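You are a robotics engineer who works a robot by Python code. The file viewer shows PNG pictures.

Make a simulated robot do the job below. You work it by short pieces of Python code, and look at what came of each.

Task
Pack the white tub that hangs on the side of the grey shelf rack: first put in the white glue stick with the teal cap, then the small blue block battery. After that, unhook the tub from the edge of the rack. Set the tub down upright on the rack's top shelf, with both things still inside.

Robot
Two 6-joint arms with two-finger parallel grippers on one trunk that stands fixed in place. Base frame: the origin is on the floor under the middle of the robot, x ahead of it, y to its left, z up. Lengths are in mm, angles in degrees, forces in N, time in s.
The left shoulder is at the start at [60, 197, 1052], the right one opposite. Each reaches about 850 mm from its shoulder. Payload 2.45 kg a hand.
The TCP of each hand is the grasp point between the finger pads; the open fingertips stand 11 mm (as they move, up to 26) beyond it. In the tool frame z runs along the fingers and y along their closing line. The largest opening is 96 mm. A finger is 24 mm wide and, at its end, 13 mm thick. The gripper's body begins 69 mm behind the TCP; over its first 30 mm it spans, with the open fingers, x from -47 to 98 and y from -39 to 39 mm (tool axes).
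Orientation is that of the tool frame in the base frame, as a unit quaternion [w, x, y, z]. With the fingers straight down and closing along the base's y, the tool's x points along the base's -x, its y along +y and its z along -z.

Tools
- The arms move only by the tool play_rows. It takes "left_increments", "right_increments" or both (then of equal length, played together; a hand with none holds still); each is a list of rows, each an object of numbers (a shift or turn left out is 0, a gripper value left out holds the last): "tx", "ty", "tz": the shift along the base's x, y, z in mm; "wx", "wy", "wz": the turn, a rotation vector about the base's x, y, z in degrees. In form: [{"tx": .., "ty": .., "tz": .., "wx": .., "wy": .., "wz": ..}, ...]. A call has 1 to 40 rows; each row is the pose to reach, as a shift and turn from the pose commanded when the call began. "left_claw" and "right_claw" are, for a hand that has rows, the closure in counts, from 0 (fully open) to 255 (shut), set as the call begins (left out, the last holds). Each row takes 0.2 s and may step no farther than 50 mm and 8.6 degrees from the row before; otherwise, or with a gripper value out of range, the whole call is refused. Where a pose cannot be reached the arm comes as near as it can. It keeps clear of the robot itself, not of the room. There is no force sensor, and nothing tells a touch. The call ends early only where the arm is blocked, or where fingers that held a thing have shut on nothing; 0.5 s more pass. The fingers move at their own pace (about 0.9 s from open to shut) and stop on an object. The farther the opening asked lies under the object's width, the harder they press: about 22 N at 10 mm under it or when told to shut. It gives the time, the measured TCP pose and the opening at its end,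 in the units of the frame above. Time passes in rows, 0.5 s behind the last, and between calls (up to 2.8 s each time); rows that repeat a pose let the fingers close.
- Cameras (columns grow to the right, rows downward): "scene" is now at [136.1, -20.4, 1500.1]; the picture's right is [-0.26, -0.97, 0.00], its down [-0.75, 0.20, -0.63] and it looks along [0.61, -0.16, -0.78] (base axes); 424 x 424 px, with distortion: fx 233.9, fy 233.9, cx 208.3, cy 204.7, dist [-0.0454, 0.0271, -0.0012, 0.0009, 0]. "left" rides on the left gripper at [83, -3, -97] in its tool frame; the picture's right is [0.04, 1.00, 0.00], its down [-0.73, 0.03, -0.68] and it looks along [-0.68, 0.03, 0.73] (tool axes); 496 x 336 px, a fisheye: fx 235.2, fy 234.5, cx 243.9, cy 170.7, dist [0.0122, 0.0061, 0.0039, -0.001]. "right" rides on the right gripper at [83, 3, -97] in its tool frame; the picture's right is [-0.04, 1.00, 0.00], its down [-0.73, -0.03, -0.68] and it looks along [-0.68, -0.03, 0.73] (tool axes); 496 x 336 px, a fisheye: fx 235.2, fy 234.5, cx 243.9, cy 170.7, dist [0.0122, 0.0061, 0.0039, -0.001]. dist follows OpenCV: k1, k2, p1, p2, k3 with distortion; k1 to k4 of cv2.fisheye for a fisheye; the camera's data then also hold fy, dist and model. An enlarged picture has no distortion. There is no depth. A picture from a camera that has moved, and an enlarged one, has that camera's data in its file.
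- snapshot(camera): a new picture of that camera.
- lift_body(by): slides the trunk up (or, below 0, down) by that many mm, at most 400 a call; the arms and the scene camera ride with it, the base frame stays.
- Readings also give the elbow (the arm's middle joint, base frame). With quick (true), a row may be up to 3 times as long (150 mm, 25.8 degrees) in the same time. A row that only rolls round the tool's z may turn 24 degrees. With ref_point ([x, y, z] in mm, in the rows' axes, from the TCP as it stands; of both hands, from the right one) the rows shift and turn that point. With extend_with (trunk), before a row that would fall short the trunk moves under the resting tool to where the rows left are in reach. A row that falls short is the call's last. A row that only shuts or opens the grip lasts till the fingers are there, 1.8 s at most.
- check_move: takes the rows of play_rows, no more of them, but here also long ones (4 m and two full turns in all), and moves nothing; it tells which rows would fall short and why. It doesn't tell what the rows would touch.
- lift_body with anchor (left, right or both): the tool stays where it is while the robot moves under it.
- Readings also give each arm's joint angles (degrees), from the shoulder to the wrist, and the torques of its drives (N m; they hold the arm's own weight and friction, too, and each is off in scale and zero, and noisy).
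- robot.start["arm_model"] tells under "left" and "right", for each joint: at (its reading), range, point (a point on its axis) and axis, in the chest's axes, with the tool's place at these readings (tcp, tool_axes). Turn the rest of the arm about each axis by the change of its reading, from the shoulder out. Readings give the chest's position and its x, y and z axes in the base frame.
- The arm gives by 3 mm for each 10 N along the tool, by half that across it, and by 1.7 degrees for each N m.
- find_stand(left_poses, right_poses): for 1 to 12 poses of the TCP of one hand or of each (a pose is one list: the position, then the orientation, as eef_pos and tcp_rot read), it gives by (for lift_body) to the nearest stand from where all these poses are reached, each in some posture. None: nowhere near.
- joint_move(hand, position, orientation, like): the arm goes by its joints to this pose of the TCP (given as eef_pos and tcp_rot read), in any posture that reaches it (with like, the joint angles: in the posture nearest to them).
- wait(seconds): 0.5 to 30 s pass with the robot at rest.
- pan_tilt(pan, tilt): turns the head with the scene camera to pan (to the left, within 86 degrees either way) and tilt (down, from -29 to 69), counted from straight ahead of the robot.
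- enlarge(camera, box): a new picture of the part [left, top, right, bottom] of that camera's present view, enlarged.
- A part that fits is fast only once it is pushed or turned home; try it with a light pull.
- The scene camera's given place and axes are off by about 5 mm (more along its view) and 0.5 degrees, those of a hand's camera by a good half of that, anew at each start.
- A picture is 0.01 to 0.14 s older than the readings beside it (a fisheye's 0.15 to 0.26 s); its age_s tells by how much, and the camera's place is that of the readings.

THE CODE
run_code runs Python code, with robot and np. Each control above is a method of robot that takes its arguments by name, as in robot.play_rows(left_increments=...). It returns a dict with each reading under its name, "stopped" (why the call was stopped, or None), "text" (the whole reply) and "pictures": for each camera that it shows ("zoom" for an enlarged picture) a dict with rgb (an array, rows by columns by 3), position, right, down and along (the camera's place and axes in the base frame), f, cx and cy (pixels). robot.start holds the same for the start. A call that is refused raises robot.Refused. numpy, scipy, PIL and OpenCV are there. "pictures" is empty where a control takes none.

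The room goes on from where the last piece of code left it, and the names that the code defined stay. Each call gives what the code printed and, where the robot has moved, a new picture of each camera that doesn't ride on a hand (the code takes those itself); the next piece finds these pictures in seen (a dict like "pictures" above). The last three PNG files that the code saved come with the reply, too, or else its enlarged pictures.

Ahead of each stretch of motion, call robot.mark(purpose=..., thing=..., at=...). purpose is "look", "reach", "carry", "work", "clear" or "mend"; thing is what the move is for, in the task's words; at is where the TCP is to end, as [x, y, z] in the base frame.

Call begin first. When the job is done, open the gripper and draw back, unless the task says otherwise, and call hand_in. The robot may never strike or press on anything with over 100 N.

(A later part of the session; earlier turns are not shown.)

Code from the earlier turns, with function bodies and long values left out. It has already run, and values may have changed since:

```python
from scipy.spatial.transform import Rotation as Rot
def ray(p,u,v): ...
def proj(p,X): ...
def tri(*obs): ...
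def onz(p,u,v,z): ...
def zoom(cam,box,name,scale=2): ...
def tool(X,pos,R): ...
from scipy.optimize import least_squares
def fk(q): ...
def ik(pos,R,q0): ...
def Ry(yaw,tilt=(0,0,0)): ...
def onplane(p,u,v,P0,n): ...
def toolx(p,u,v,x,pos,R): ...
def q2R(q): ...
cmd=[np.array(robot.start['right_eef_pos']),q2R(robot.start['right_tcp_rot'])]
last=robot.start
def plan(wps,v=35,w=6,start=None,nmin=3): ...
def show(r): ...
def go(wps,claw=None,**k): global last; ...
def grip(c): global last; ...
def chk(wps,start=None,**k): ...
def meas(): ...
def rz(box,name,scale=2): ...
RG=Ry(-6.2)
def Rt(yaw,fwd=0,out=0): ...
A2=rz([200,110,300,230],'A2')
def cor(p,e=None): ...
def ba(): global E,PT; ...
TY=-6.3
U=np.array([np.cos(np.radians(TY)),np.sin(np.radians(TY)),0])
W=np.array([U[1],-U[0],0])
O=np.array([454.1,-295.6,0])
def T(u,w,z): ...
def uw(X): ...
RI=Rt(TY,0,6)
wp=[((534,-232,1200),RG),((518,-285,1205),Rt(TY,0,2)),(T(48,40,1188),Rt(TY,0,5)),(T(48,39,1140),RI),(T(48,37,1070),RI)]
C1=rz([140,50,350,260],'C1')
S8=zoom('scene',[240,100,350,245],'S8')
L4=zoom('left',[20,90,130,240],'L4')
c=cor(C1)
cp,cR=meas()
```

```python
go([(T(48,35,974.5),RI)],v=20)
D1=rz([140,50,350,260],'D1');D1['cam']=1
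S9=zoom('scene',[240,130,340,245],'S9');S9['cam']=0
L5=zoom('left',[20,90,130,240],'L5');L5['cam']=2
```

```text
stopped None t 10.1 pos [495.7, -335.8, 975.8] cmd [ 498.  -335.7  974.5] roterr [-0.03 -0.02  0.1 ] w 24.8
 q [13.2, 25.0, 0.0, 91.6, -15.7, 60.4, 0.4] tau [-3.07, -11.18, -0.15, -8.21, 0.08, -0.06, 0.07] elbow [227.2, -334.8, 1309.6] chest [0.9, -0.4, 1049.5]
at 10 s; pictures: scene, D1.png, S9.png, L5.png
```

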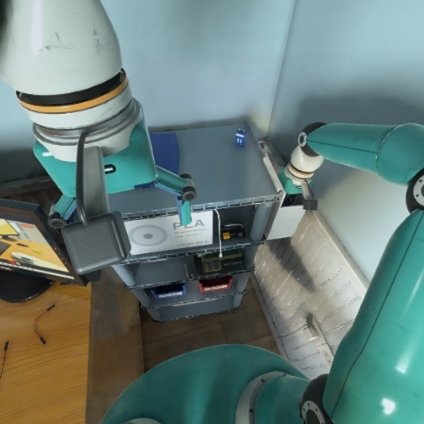

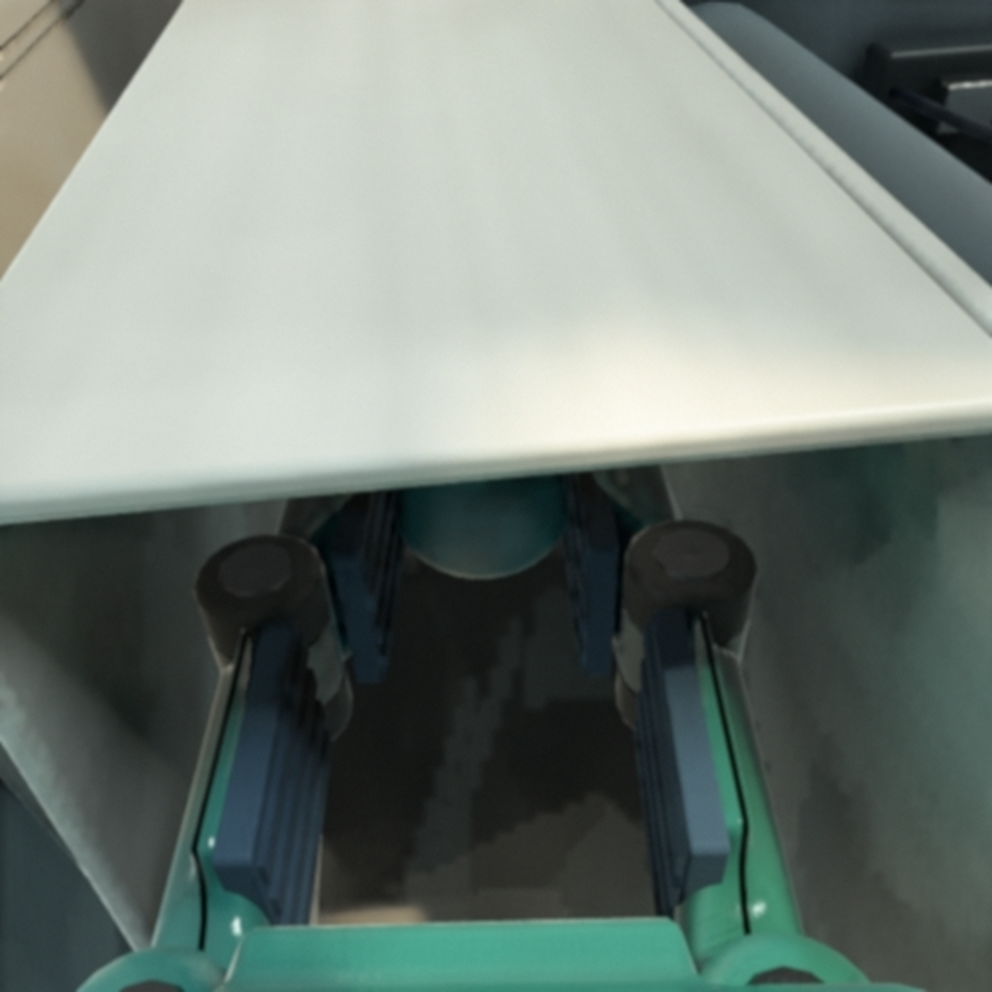

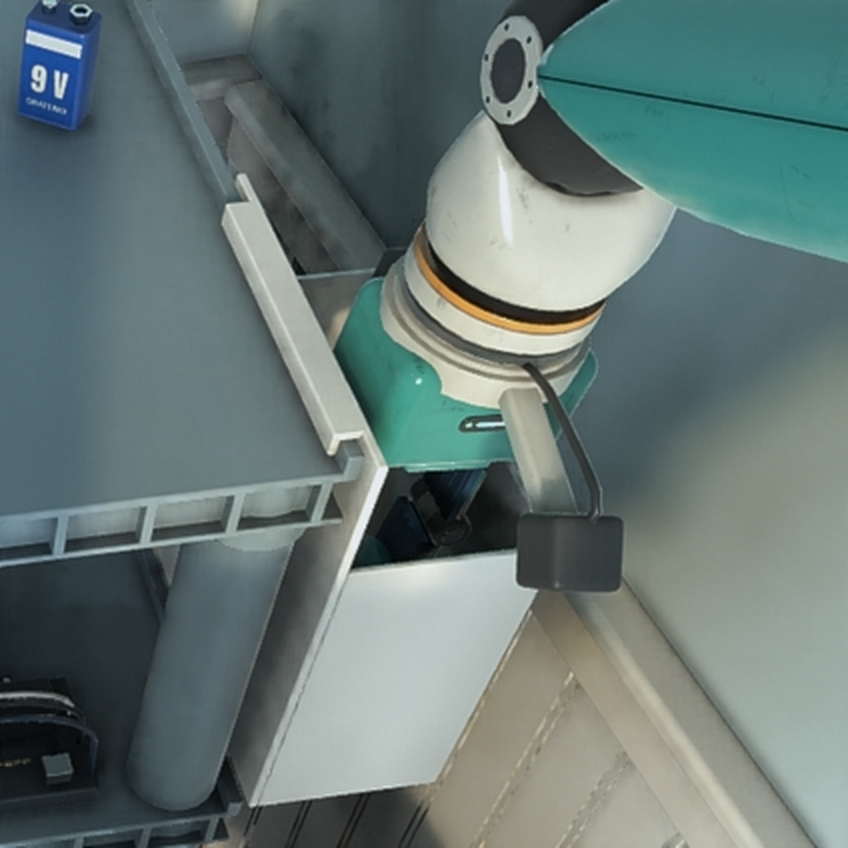

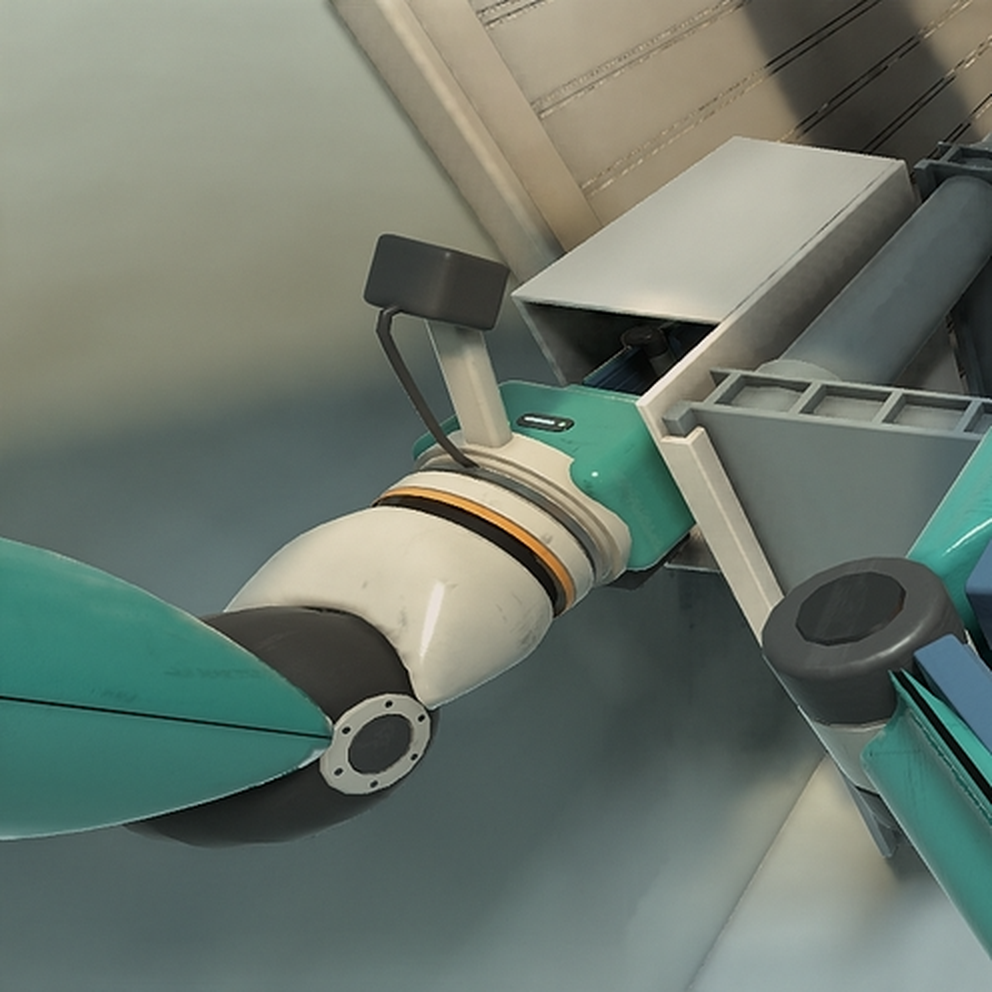

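```python
cp,cR=meas()
X=tri((cor(S9),508,67),(cor(L5),380,745));print(X,tool(X[0],cp,cR))
robot.mark(purpose='clear',thing='white glue stick with the teal cap',at=T(50,38,1100).round().tolist())
grip(168)
go([(T(48,35.5,1030),RI),(T(50,38,1100),RI)],v=25)
E1=rz([140,30,350,240],'E1');E1['cam']=1
```

```text
(array([ 494.2, -319.4, 1202.5]), [0.3, 0.3]) [   3.2   39.6 -223.8]
stopped None t 10.9 pos [496.0, -334.7, 975.4] cmd [ 498.  -335.7  974.5] roterr [-0.03 -0.02  0.1 ] w 32.3
 q [13.1, 24.8, 0.0, 91.7, -15.7, 60.5, 0.4] tau [-3.02, -10.86, -0.16, -8.37, 0.15, 0.03, 0.02] elbow [229.5, -333.1, 1312.4] chest [0.7, -0.3, 1049.5]
stopped None t 12.8 pos [499.1, -339.9, 1100.0] cmd [ 499.6 -338.9 1100. ] roterr [-0.03 -0.02  0.1 ] w 32.3
 q [8.1, 21.0, 0.0, 73.8, -14.0, 82.6, -0.5] tau [-3.22, -10.24, -0.15, -8.57, 0.16, -0.04, 0.09] elbow [213.0, -319.3, 1326.8] chest [0.6, -0.4, 1049.5]
at 13 s; pictures: scene, E1.png
```

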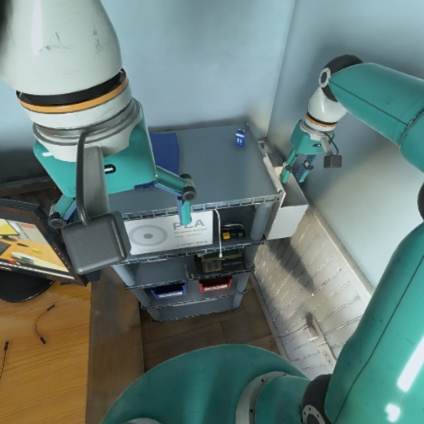

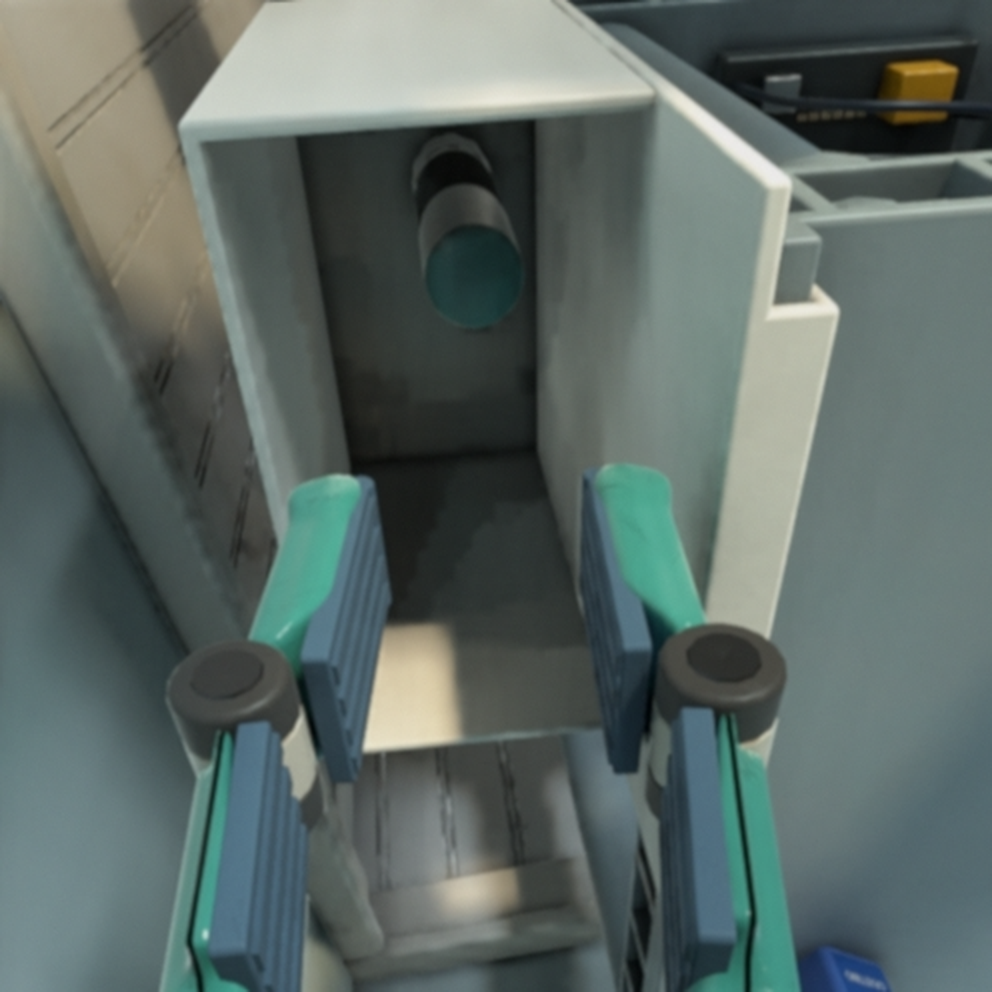

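```python
RB=Rt(46.5,30)
GB=np.array([669,-266.2,1122.])
PB=GB-RB[:,2]*38
wp=[(T(58,38,1132),Rt(-3,4,5)),((575,-322,1160),Rt(22,20,1)),(PB,RB)]
chk(wp,v=30,w=6.5)
q=last['right_joint angles']
for p,R in wp+[(GB,RB)]:
    q,e=ik(np.array(p,float),R,q);pts=fk(q)[2];print(q.round(),round(e,1),pts[3].round(),pts[5].round(),(p+R@np.array([98,0,-110])).round())
print(robot.check_move(right_increments=plan(wp+[(GB,RB)]))['text'])
```

```text
every row is in reach
[  6.  20.   0.  70. -15.  84.  -3.] 0.0 [ 208. -316. 1329.] [ 491. -358. 1352.] [ 402. -343. 1235.]
[  5.  24.   0.  62. -10.  76. -29.] 0.0 [ 226. -311. 1321.] [ 506. -354. 1368.] [ 455. -372. 1230.]
[  6.  45.   0.  27.   4.  88. -55.] 0.0 [ 320. -294. 1241.] [ 580. -360. 1347.] [ 560. -381. 1201.]
[  5.  44.   0.  36.   4.  80. -55.] 0.0 [ 319. -294. 1244.] [ 593. -347. 1314.] [ 573. -368. 1168.]
every row is in reach
at 13 s; pictures: scene
```

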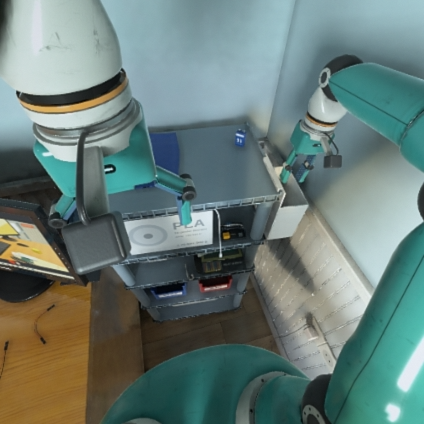

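```python
robot.mark(purpose='reach',thing='small blue block battery',at=GB.tolist())
go(wp,claw=150,v=30,w=6.5)
F1=rz([170,60,320,240],'F1');F1['cam']=1
print(proj(cor(F1),[PT['bat neg'],PT['bat pos']]))
```

```text
stopped None t 15.9 pos [654.1, -280.1, 1155.0] cmd [ 655.9 -280.  1154.9] roterr [-0.25 -0.15  0.13] w 39.5
 q [5.5, 44.7, 0.0, 27.1, 4.2, 88.4, -55.3] tau [-4.23, -14.09, -0.13, -8.55, 0.59, -0.52, 0.02] elbow [317.5, -293.4, 1242.8] chest [1.0, -0.2, 1049.5]
[[462.75732714 369.05880515]
 [469.39625233 411.90718657]]
at 16 s; pictures: scene, F1.png
```

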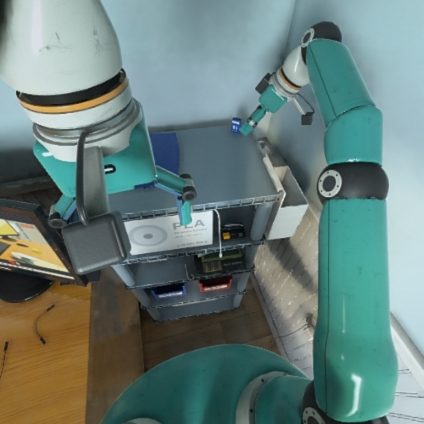

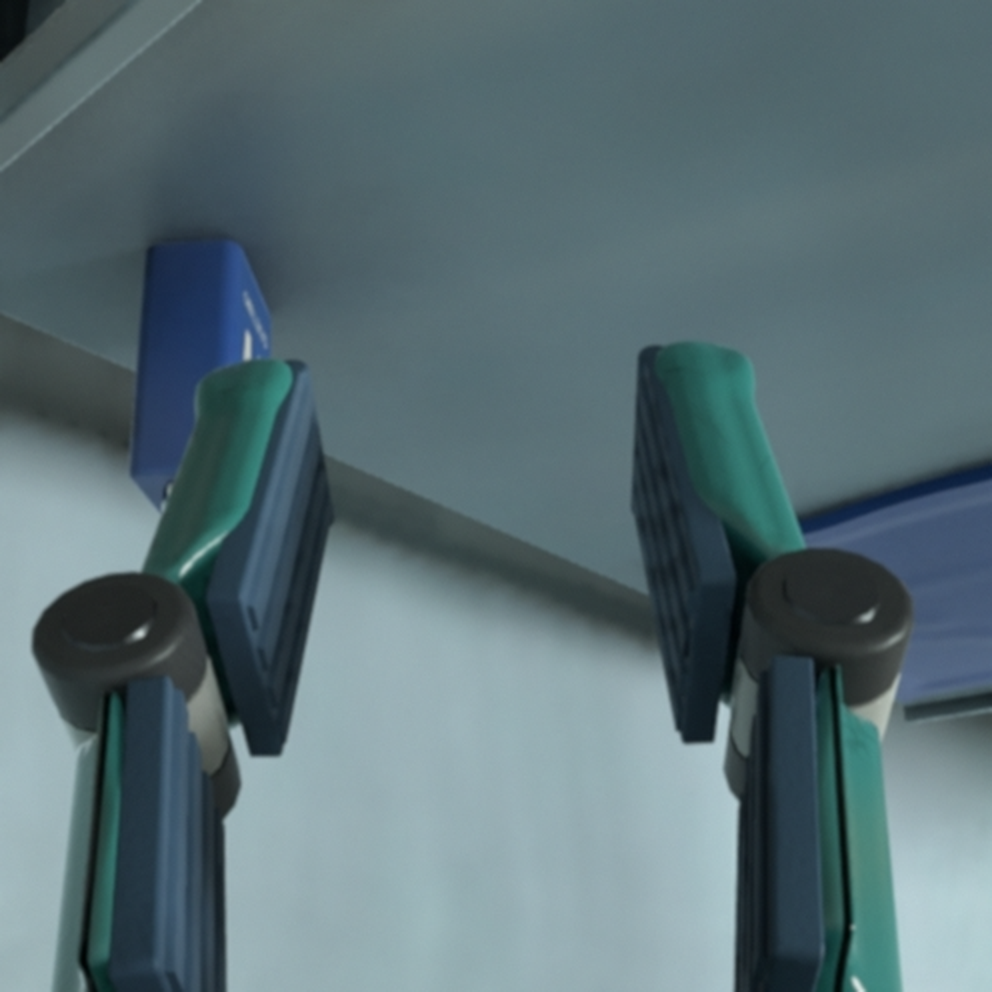

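```python
S10=zoom('scene',[215,100,275,160],'S10');S10['cam']=0
F2=rz([100,30,330,260],'F2');F2['cam']=1
S11=zoom('scene',[140,90,330,280],'S11');S11['cam']=0
print(proj(cor(S10),[PT['bat neg'],PT['bat pos'],PT['rail far'],PT['lip far top']]))
print([onz(cor(F1),*q,1070.5) for q in [(149,244),(238,238),(271,312)]])
```

```text
[[403.53621986 439.54255559]
 [343.65080838 423.74955116]
 [468.79381642 314.89675945]
 [681.42012339 809.93895126]]
[array([ 739.1, -277.2, 1070.5]), array([ 726.6, -266.6, 1070.5]), array([ 742.7, -248.4, 1070.5])]
at 16 s; pictures: S10.png, F2.png, S11.png
```

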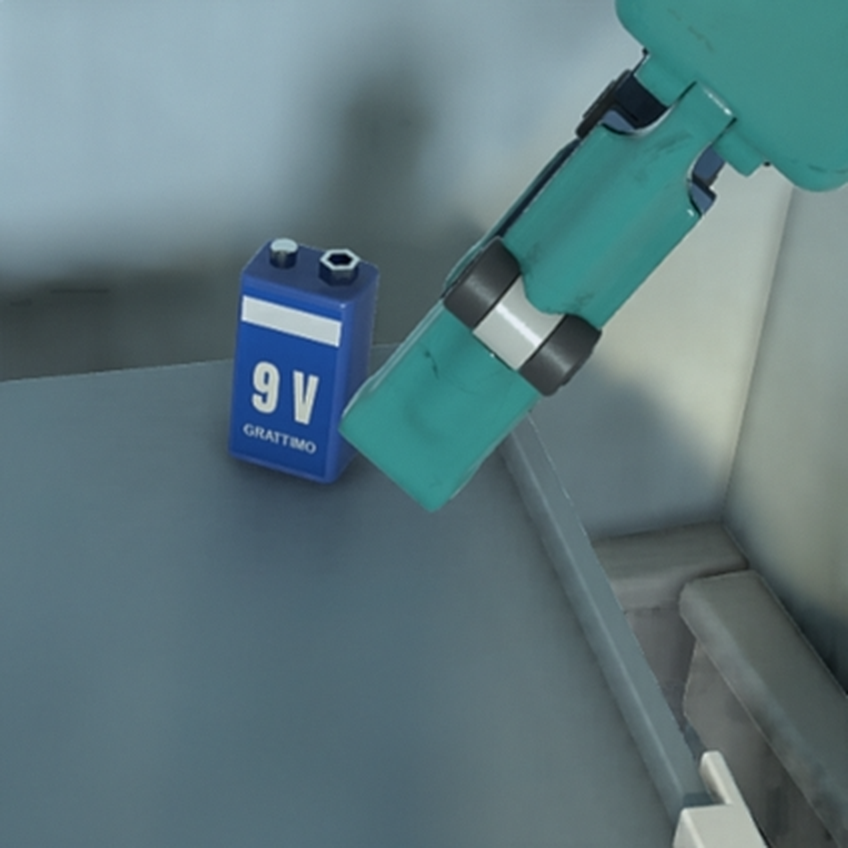

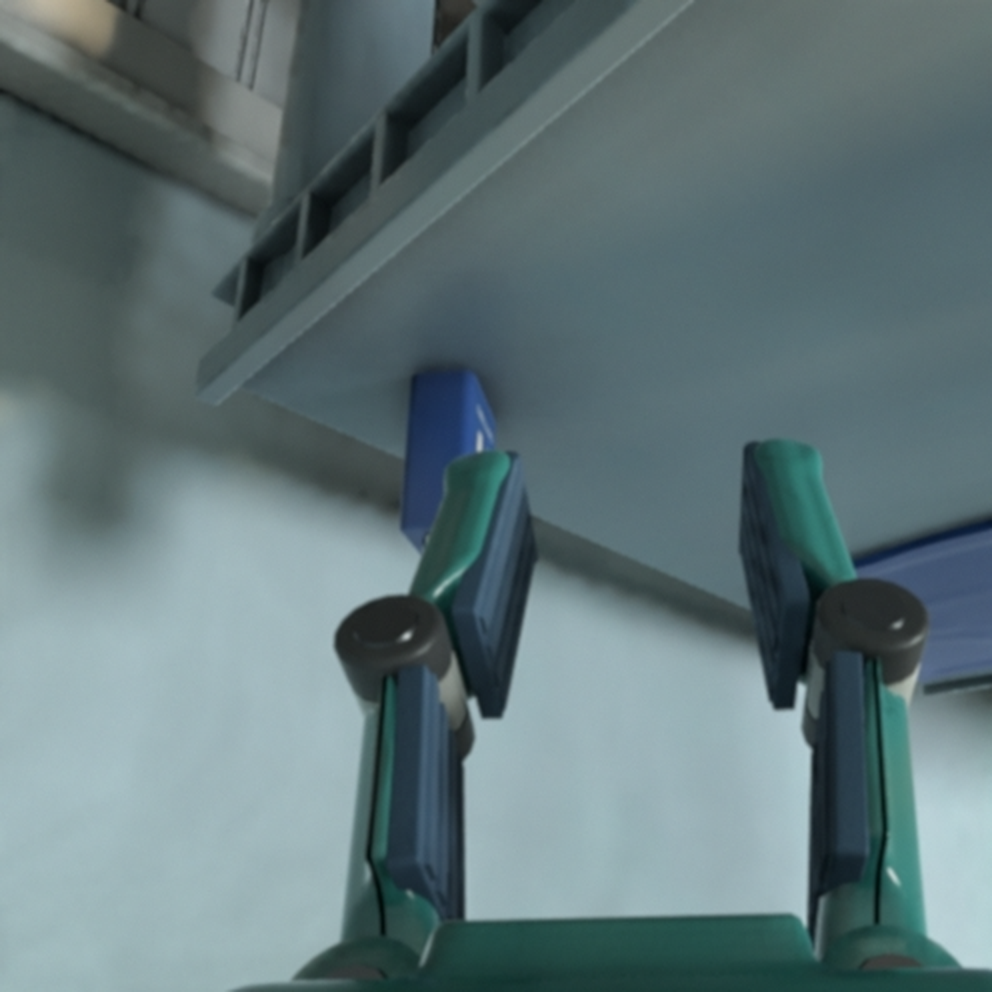

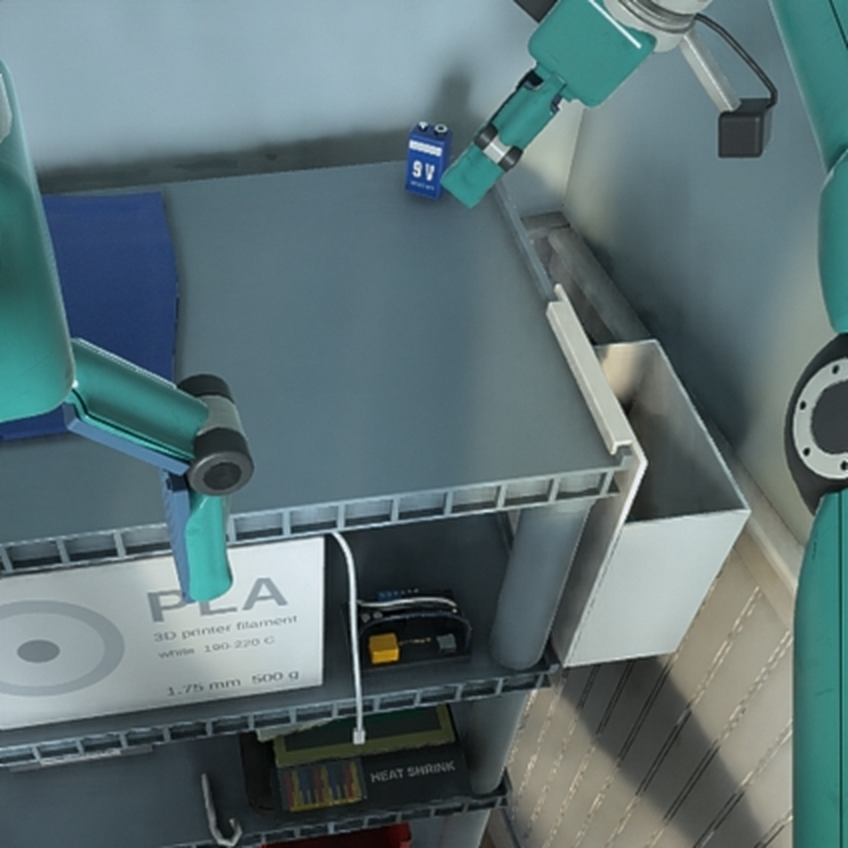

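```python
b1=onz(cor(S10),340,260,1118.9);b2=onz(cor(S10),284,246,1118.9);print(b1,b2,(b1+b2)/2,np.degrees(np.arctan2(*(b2-b1)[[1,0]])))
print(tri((cor(S10),329,484),(cor(F1),236,239)),tri((cor(S10),379,266),(cor(F1),131,472)))
BC=np.array([741.3,-262.6,0])
RB=Rt(-42.5,45);dB=np.array([np.cos(np.radians(-42.5)),np.sin(np.radians(-42.5)),0])
GB=BC-12*dB+[0,0,1119]
PB=GB-RB[:,2]*45
wp=[((672,-262,1159),Rt(15,37)),((692,-243,1158),Rt(-17,42)),(PB,RB)]
q=last['right_joint angles']
for p,R in wp+[(GB,RB)]:
    q,e=ik(np.array(p,float),R,q);pts=fk(q)[2];print(q.round(),round(e,1),pts[3].round(),pts[5].round(),(p+R@np.array([98,0,-80])).round())
chk(wp+[(GB,RB)])
```

```text
[ 737.6 -274.7 1118.9] [ 746.1 -264.9 1118.9] [ 741.85 -269.8  1118.9 ] 49.06336599293308
(array([ 720.7, -270.5, 1075.5]), [0.2, 0.2]) (array([ 731.5, -281.2, 1119.6]), [0.4, 0.4])
[ -1.  30.   0.  62. -10.  53. -18.] 0.0 [ 257. -289. 1308.] [ 543. -296. 1336.] [ 550. -295. 1164.]
[-11.  33.   0.  66. -45.  51.  40.] 0.0 [ 268. -251. 1311.] [ 550. -200. 1323.] [ 571. -206. 1152.]
[-16.  47.   0.  48. -60.  70.  66.] 0.0 [ 318. -198. 1268.] [ 594. -127. 1308.] [ 616. -148. 1138.]
[-12.  51.   0.  44. -59.  66.  65.] 0.0 [ 337. -203. 1243.] [ 617. -149. 1276.] [ 640. -169. 1106.]
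every row is in reach
at 16 s; pictures: scene
```

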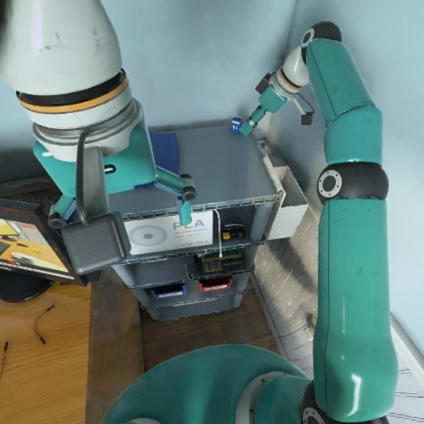

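```python
BC=np.array([737.5,-266.3,0]);GB=BC-12*dB+[0,0,1120];PB=GB-RB[:,2]*48
wp=[((668,-264,1160),Rt(15,37)),((686,-246,1159),Rt(-17,42)),(PB,RB)]
robot.mark(purpose='reach',thing='small blue block battery',at=GB.round().tolist())
go(wp,claw=120,v=30,w=7.5)
G1=rz([170,60,320,240],'G1');G1['cam']=1
S12=zoom('scene',[195,90,265,160],'S12');S12['cam']=0
```

```text
stopped None t 19.4 pos [702.7, -236.3, 1154.9] cmd [ 703.6 -235.3 1153.9] roterr [0.17 0.17 0.26] w 50.6
 q [-16.1, 44.7, 0.0, 50.2, -59.4, 69.3, 66.3] tau [-4.36, -13.44, -0.19, -9.24, -1.07, -0.5, 0.07] elbow [311.7, -205.3, 1279.7] chest [1.1, -0.2, 1049.5]
at 19 s; pictures: scene, G1.png, S12.png
```

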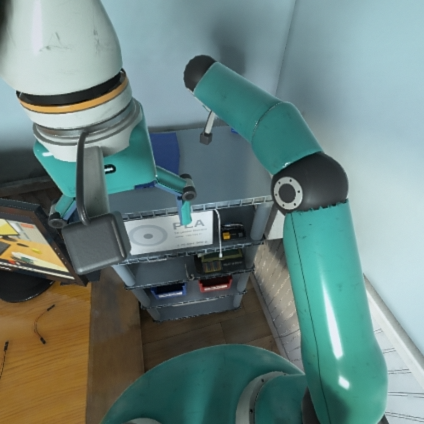

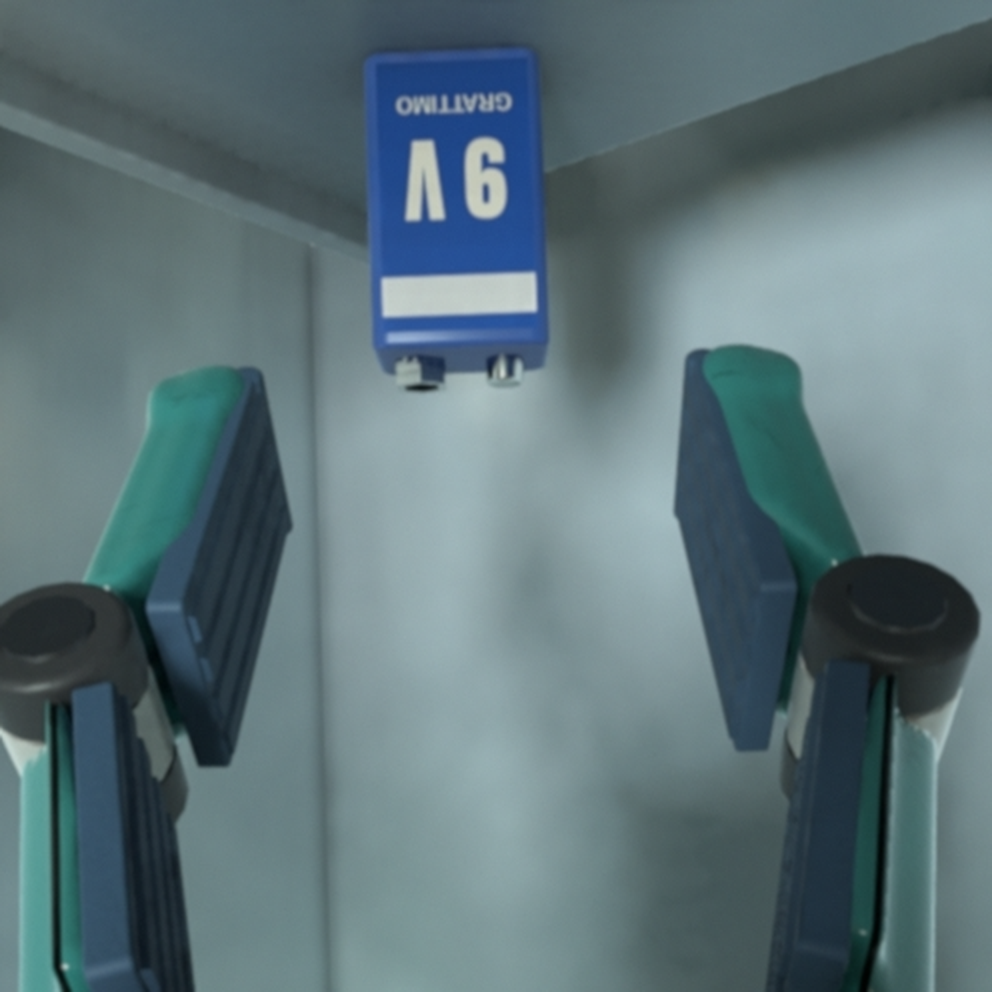

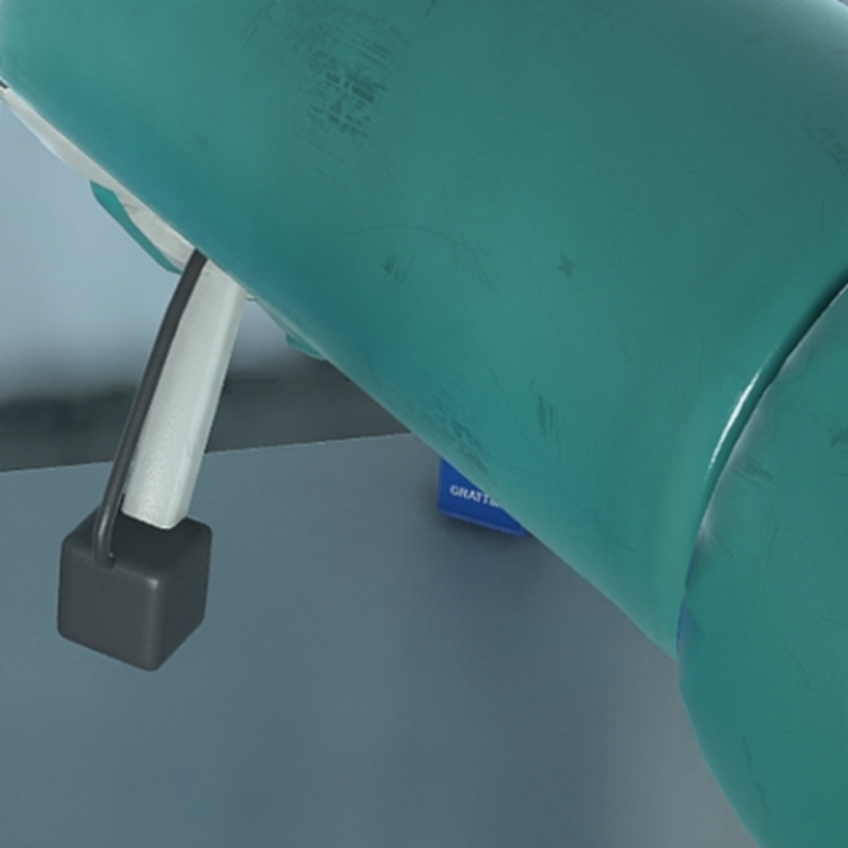

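```python
g=cor(G1);s=cor(S10)
pts=[tri((s,*a),(g,*b)) for a,b in [((340,260),(421,386)),((284,246),(506,383)),((243,296),(537,312)),((341,321),(383,318)),((339,346),(382,277)),((242,320),(536,271))]]
for p in pts:print(p,tool(p[0],*meas()))
print(tri((cor(F1),236,239),(g,368,54)),tri((cor(F1),271,312),(g,535,47)))
```

```text
(array([ 726.7, -270.3, 1125.2]), [0.5, 0.5]) [-7.9 -9.  49.7]
(array([ 734.8, -260.7, 1125.3]), [0.6, 0.6]) [-7.7  3.5 49.3]
(array([ 730.3, -250.6, 1118. ]), [0.4, 0.4]) [ 4.7  8.  47.4]
(array([ 717.1, -267.8, 1117.4]), [0.2, 0.2]) [  3.8 -13.7  49. ]
(array([ 717.2, -268. , 1111.5]), [0.2, 0.2]) [  7.8 -13.7  53.4]
(array([ 730.8, -251. , 1112.1]), [0.4, 0.4]) [ 8.4  8.  52. ]
(array([ 718.8, -271.7, 1077.3]), [0.0, 0.0]) (array([ 734.7, -253.8, 1077. ]), [0.5, 0.5])
at 19 s; pictures: none, as the robot has not moved
```

```python
names=['bat neg','bat pos','l1','l2','l3','l4'];uv=[(421,386),(506,383),(537,312),(383,318),(382,277),(536,271)]
X0=np.array([PT[n] for n in names]);c0=X0[:2].mean(0)
def f(x): return (proj(g,Rot.from_euler('z',x[3],degrees=True).apply(X0-c0)+x[:3])-uv).ravel()
r=least_squares(f,[735,-266,1120,0]);print(r.x,r.fun.round(1),tool(r.x[:3],*meas()))
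print(G1['f'],26.5*G1['f']/175, (pts[2][0]-g['position'])@g['along'])
a=cor(A2);print('label w in A2',np.linalg.norm(onplane(a,474,811,PT['l1'],[.72,-.69,0])-onplane(a,361,765,PT['l1'],[.72,-.69,0])))
```

```text
[ 737.27116018 -272.65223488 1122.32583676   -2.32311602] [ 0.1 -0.5 -1.2 -1.1  2.  -0.4  0.1  0.3 -0.9  1.4 -0.1  0.2] [-12.6  -3.7  58.4]
1175.8 178.04971428571426 161.7363133034081
label w in A2 23.06291946084262
at 19 s; pictures: none, as the robot has not moved
```

```python
GB=np.array([735.8,-271.1,1122])-12*dB
robot.mark(purpose='reach',thing='small blue block battery',at=GB.round().tolist())
go([(GB+[.5,.5,-.5],RB)],v=16)
H0=rz([170,60,320,240],'H0');H0['cam']=1
grip(255)
H1=rz([170,30,320,210],'H1');H1['cam']=1
```

```text
stopped None t 20.6 pos [726.3, -262.6, 1122.0] cmd [ 727.5 -262.5 1121.5] roterr [ 0.14  0.02 -0.1 ] w 50.6
 q [-11.9, 49.0, 0.0, 46.1, -59.2, 66.0, 64.7] tau [-4.56, -14.25, -0.15, -9.38, -1.06, -0.56, 0.07] elbow [329.7, -209.7, 1251.5] chest [0.8, -0.3, 1049.5]
stopped None t 21.3 pos [726.4, -262.3, 1122.0] cmd [ 727.5 -262.5 1121.5] roterr [ 0.04  0.33 -0.17] w 26.4
 q [-12.0, 49.1, 0.0, 46.1, -59.1, 66.0, 64.7] tau [-4.54, -13.93, -0.14, -9.01, -0.88, -0.42, 0.09] elbow [331.5, -208.2, 1252.3] chest [0.9, -0.3, 1049.5]
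at 21 s; pictures: scene, H0.png, H1.png
```

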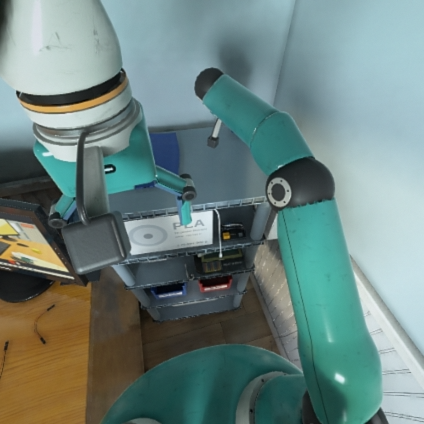

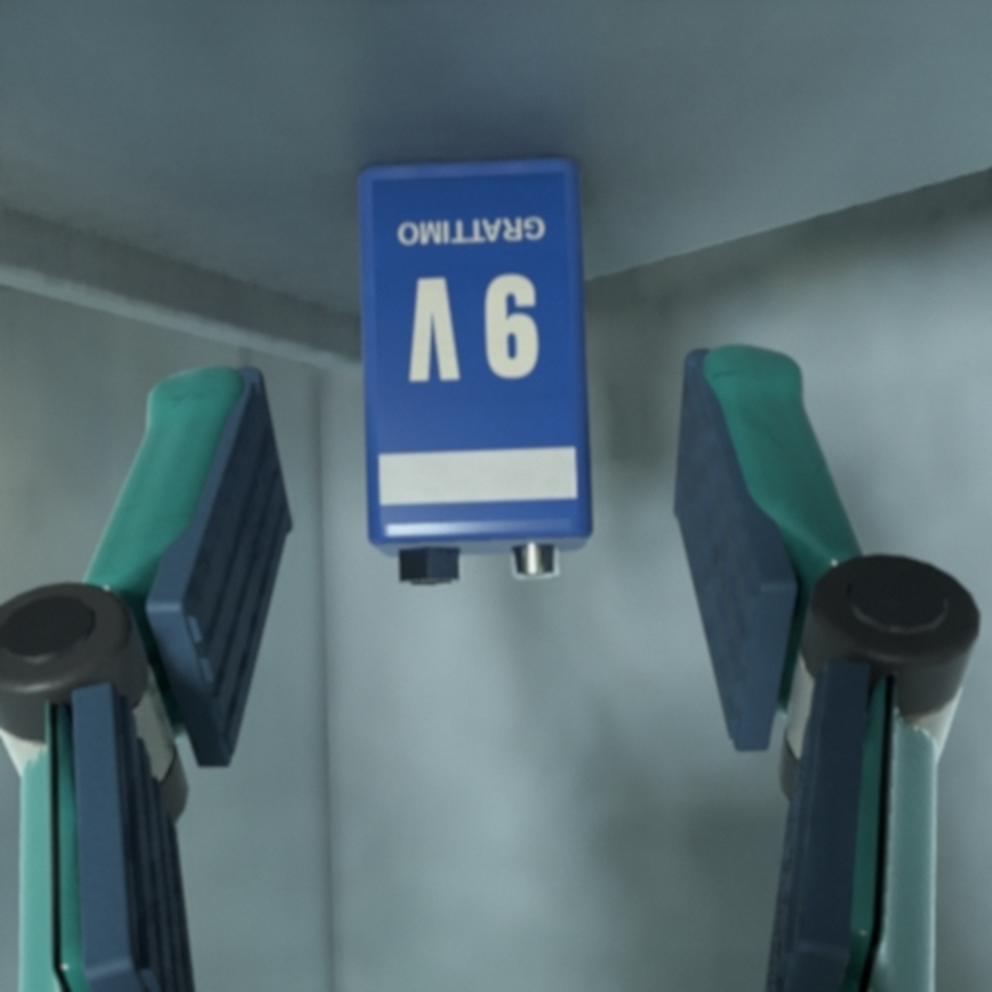

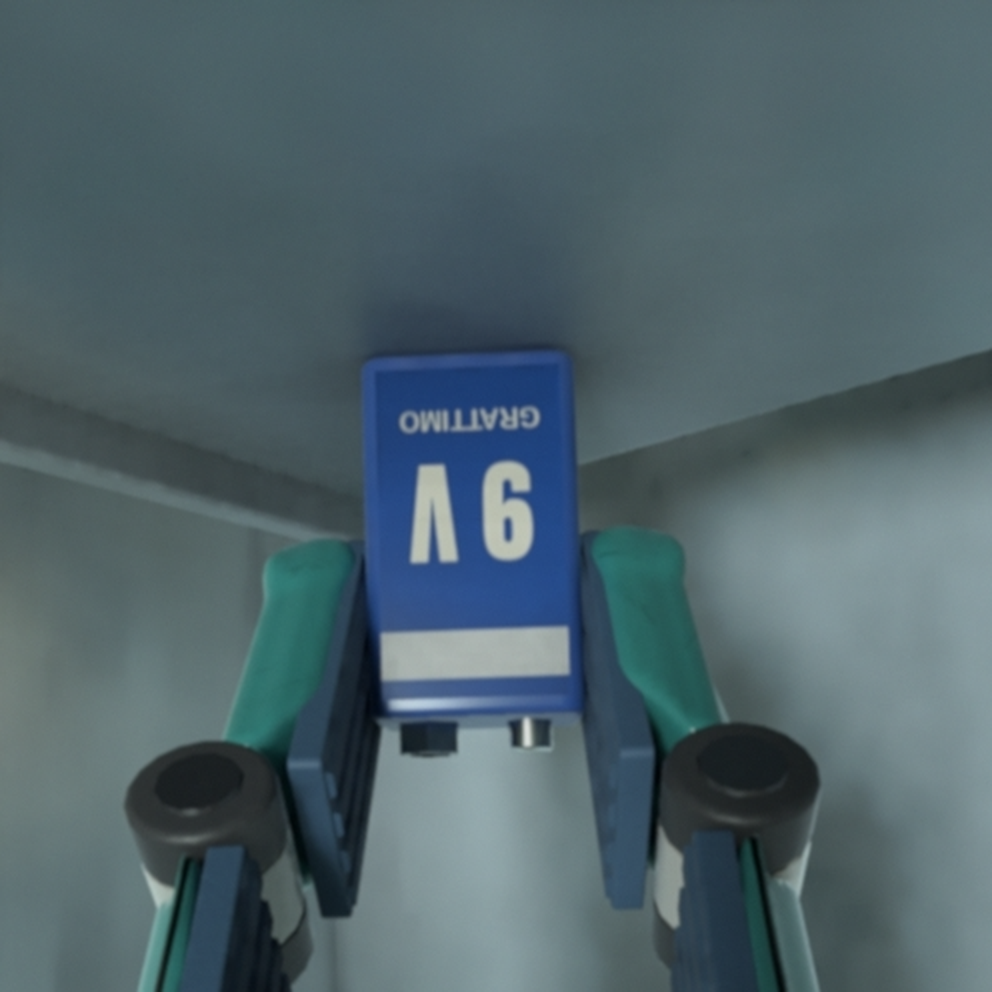

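```python
g=cor(H1);uv=[(430,754),(531,749),(569,675),(382,681),(381,633),(568,627)]
r=least_squares(f,[735,-266,1120,0]);print(r.x,r.fun.round(1),tool(r.x[:3],*meas()))
wp=[((708,-258,1148),Rt(-42,44)),((630,-305,1165),Rt(-25,25,2)),(T(118,41,1145),Rt(-9,5,5)),(T(111,37,1085),RI)]
q=last['right_joint angles']
for p,R in wp+[(T(111,35,966),RI)]:
    q,e=ik(np.array(p,float),R,q);pts=fk(q)[2];print(q.round(),round(e,1),pts[3].round(),pts[5].round())
t=robot.check_move(right_increments=plan(wp,v=28,w=6))['text'];print(t)
if 'every row' in t:
    robot.mark(purpose='carry',thing='small blue block battery',at=T(111,35,966).round().tolist())
    go(wp,v=28,w=6)
    I1=rz([130,0,370,260],'I1');I1['cam']=1
    print(proj(cor(I1),[PT[n] for n in ['rim near outer','rim far outer','back top near','back top far','lip far top']]))
```

```text
[ 738.51708856 -273.77668496 1120.68030039   -1.57203007] [-0.4 -1.4 -1.5 -0.7  2.2 -0.9  0.7  2.5 -0.7  2.2 -0.4 -1.9] [-10.9  -0.2  12.7]
[-13.  45.   0.  49. -58.  68.  64.] 0.0 [ 314. -213. 1271.] [ 594. -155. 1307.]
[ -5.  31.   0.  56. -30.  72.  30.] 0.0 [ 260. -275. 1311.] [ 542. -272. 1366.]
[  6.  34.   0.  44. -15.  94.   0.] 0.0 [ 274. -307. 1287.] [ 545. -365. 1365.]
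[  8.  34.   0.  55. -14.  88.  -2.] 0.0 [ 276. -315. 1281.] [ 558. -368. 1305.]
[ 13.  37.   0.  73. -15.  67.  -1.] 0.0 [ 284. -329. 1265.] [ 558. -366. 1186.]
every row is in reach
stopped None t 25.0 pos [561.2, -345.6, 1086.3] cmd [ 560.4 -344.6 1085. ] roterr [-0.13  0.23 -0.12] w 26.4
 q [8.2, 34.3, 0.0, 54.2, -14.0, 88.8, -2.0] tau [-3.73, -12.97, -0.16, -9.37, 0.19, 0.04, 0.03] elbow [275.1, -313.4, 1283.3] chest [0.9, -0.4, 1049.5]
[[  83.79966905 -205.23791257]
 [ 300.8972256   644.01838339]
 [ 831.60549224 -431.60967277]
 [ 625.41423664  763.0715354 ]
 [ 690.82026409  709.42864621]]
at 25 s; pictures: scene, I1.png
```

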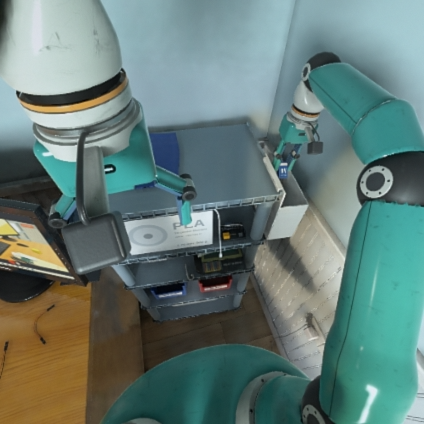

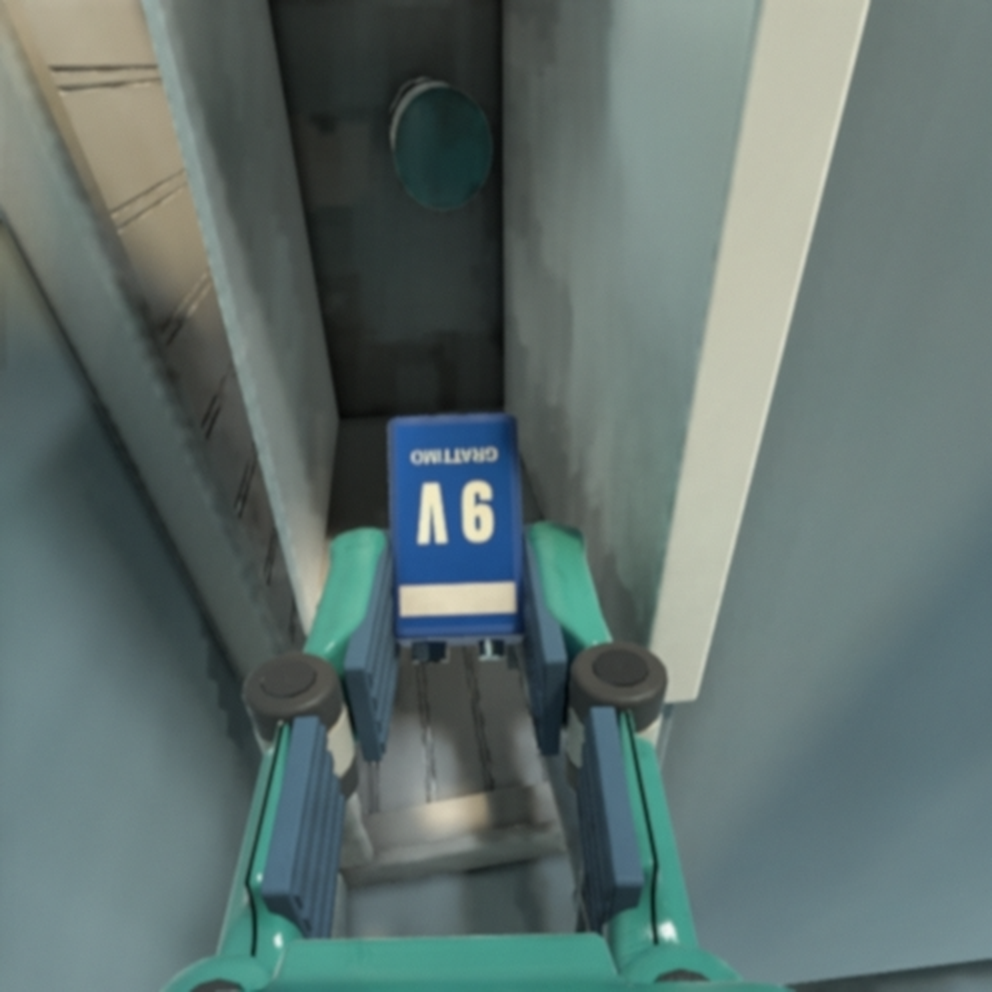

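```python
c=cor(I1);print(uw(meas()[0]),[uw(onz(c,*q,z)) for q,z in [((762,0),1081.8),((655,610),1081.8),((150,0),1025.3),((290,580),1025.3)]])
go([(T(111,34.2,965.5),RI)],v=22)
J1=rz([130,0,370,260],'J1');J1['cam']=1
S13=zoom('scene',[240,130,340,245],'S13');S13['cam']=0
```

```text
[ 111.9   37.9 1086.3] [array([  24.9,   -1.7, 1081.8]), array([ 106.9,   -2. , 1081.8]), array([  19.8,   75.1, 1025.3]), array([ 129.1,   76.1, 1025.3])]
stopped None t 26.9 pos [560.0, -343.2, 966.5] cmd [ 560.7 -341.8  965.5] roterr [-0.14  0.11 -0.12] w 26.4
 q [12.7, 36.7, 0.0, 72.8, -14.9, 67.4, -1.1] tau [-3.52, -13.51, -0.08, -8.4, 0.15, -0.07, 0.0] elbow [284.0, -328.3, 1268.2] chest [0.9, -0.4, 1049.5]
at 27 s; pictures: scene, J1.png, S13.png
```

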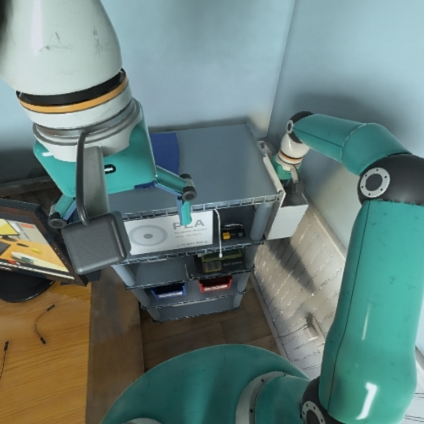

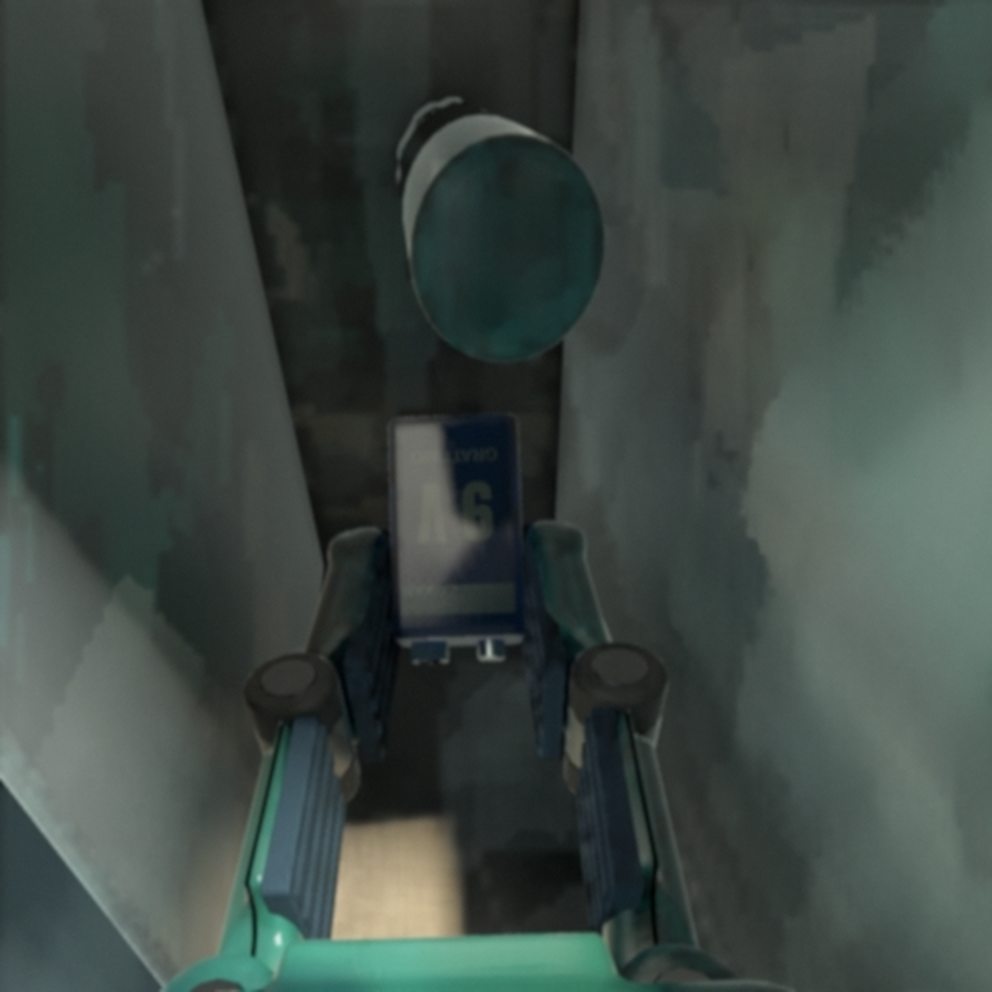

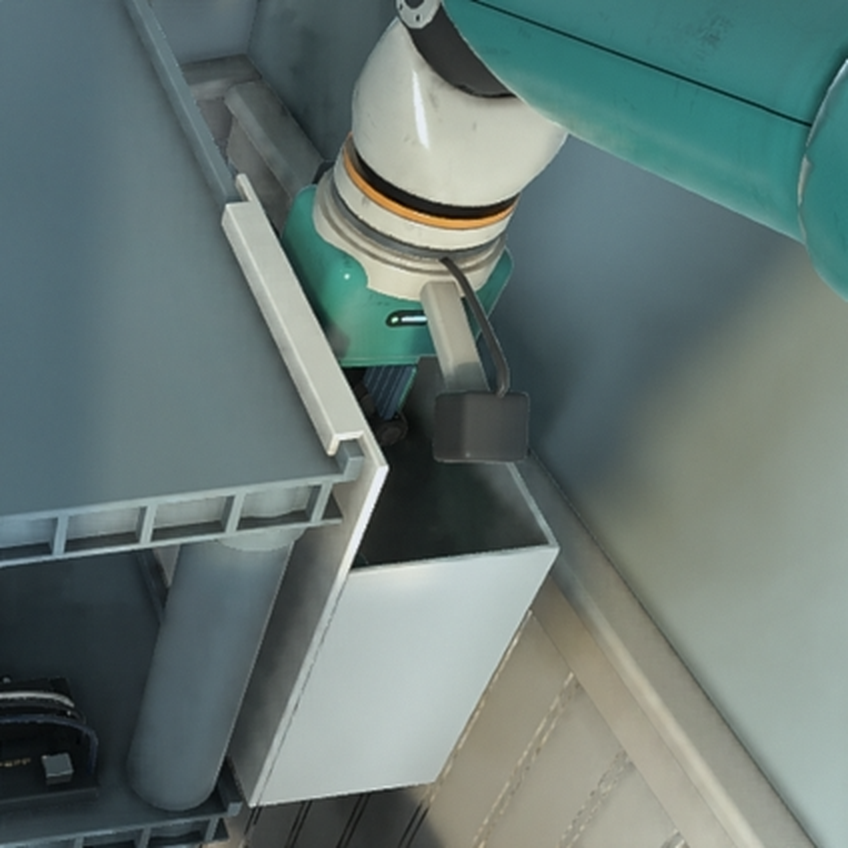

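```python
RT=Rt(TY,22)
wp=[(T(110,34.6,1030),RI),(T(102,39,1068),Rt(TY,2,5)),(T(78,64,1078),Rt(TY,14,1.5)),(T(64,75.5,1066),RT)]
chk(wp,v=24)
robot.mark(purpose='clear',thing='small blue block battery',at=T(102,39,1068).round().tolist())
grip(168)
go(wp[:2],v=24)
K0=rz([130,0,370,260],'K0');K0['cam']=1
robot.mark(purpose='reach',thing='white tub',at=T(73,76,1008).round().tolist())
go(wp[2:],v=24)
K1=rz([130,0,370,260],'K1');K1['cam']=1
S14=zoom('scene',[240,130,340,245],'S14');S14['cam']=0
print(proj(cor(K1),[PT[n] for n in ['rim near outer','rim far outer','back top near','back top far','lip far top']]))
```

```text
every row is in reach
stopped None t 27.7 pos [559.4, -343.3, 965.3] cmd [ 560.7 -341.8  965.5] roterr [-0.14  0.11 -0.12] w 32.4
 q [12.7, 36.7, 0.0, 72.7, -14.9, 67.5, -1.1] tau [-3.78, -13.25, -0.15, -8.21, 0.12, -0.07, 0.06] elbow [284.0, -328.3, 1268.2] chest [0.8, -0.3, 1049.5]
stopped None t 29.4 pos [551.6, -345.8, 1070.7] cmd [ 551.2 -345.6 1068. ] roterr [0.07 0.31 0.09] w 32.4
 q [8.8, 30.3, 0.0, 64.3, -14.8, 81.1, -1.2] tau [-3.5, -11.43, -0.16, -9.23, 0.12, 0.07, 0.05] elbow [256.1, -319.5, 1295.6] chest [0.9, -0.4, 1049.5]
stopped None t 30.7 pos [508.5, -379.2, 1067.7] cmd [ 509.4 -377.7 1066. ] roterr [-0.01  0.06 -0.24] w 32.4
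 q [13.1, 10.1, 0.0, 98.0, -21.3, 46.5, 0.7] tau [-2.67, -9.28, -0.15, -9.23, -0.1, -0.61, 0.07] elbow [147.2, -329.2, 1348.6] chest [0.6, -0.5, 1049.5]
[[ 421.11168799  142.34903687]
 [ 465.56024502  667.56932347]
 [1268.91866431  445.29905497]
 [ 741.13632287  832.17590959]
 [ 807.58169943  818.10217019]]
at 31 s; pictures: scene, K0.png, K1.png, S14.png
```

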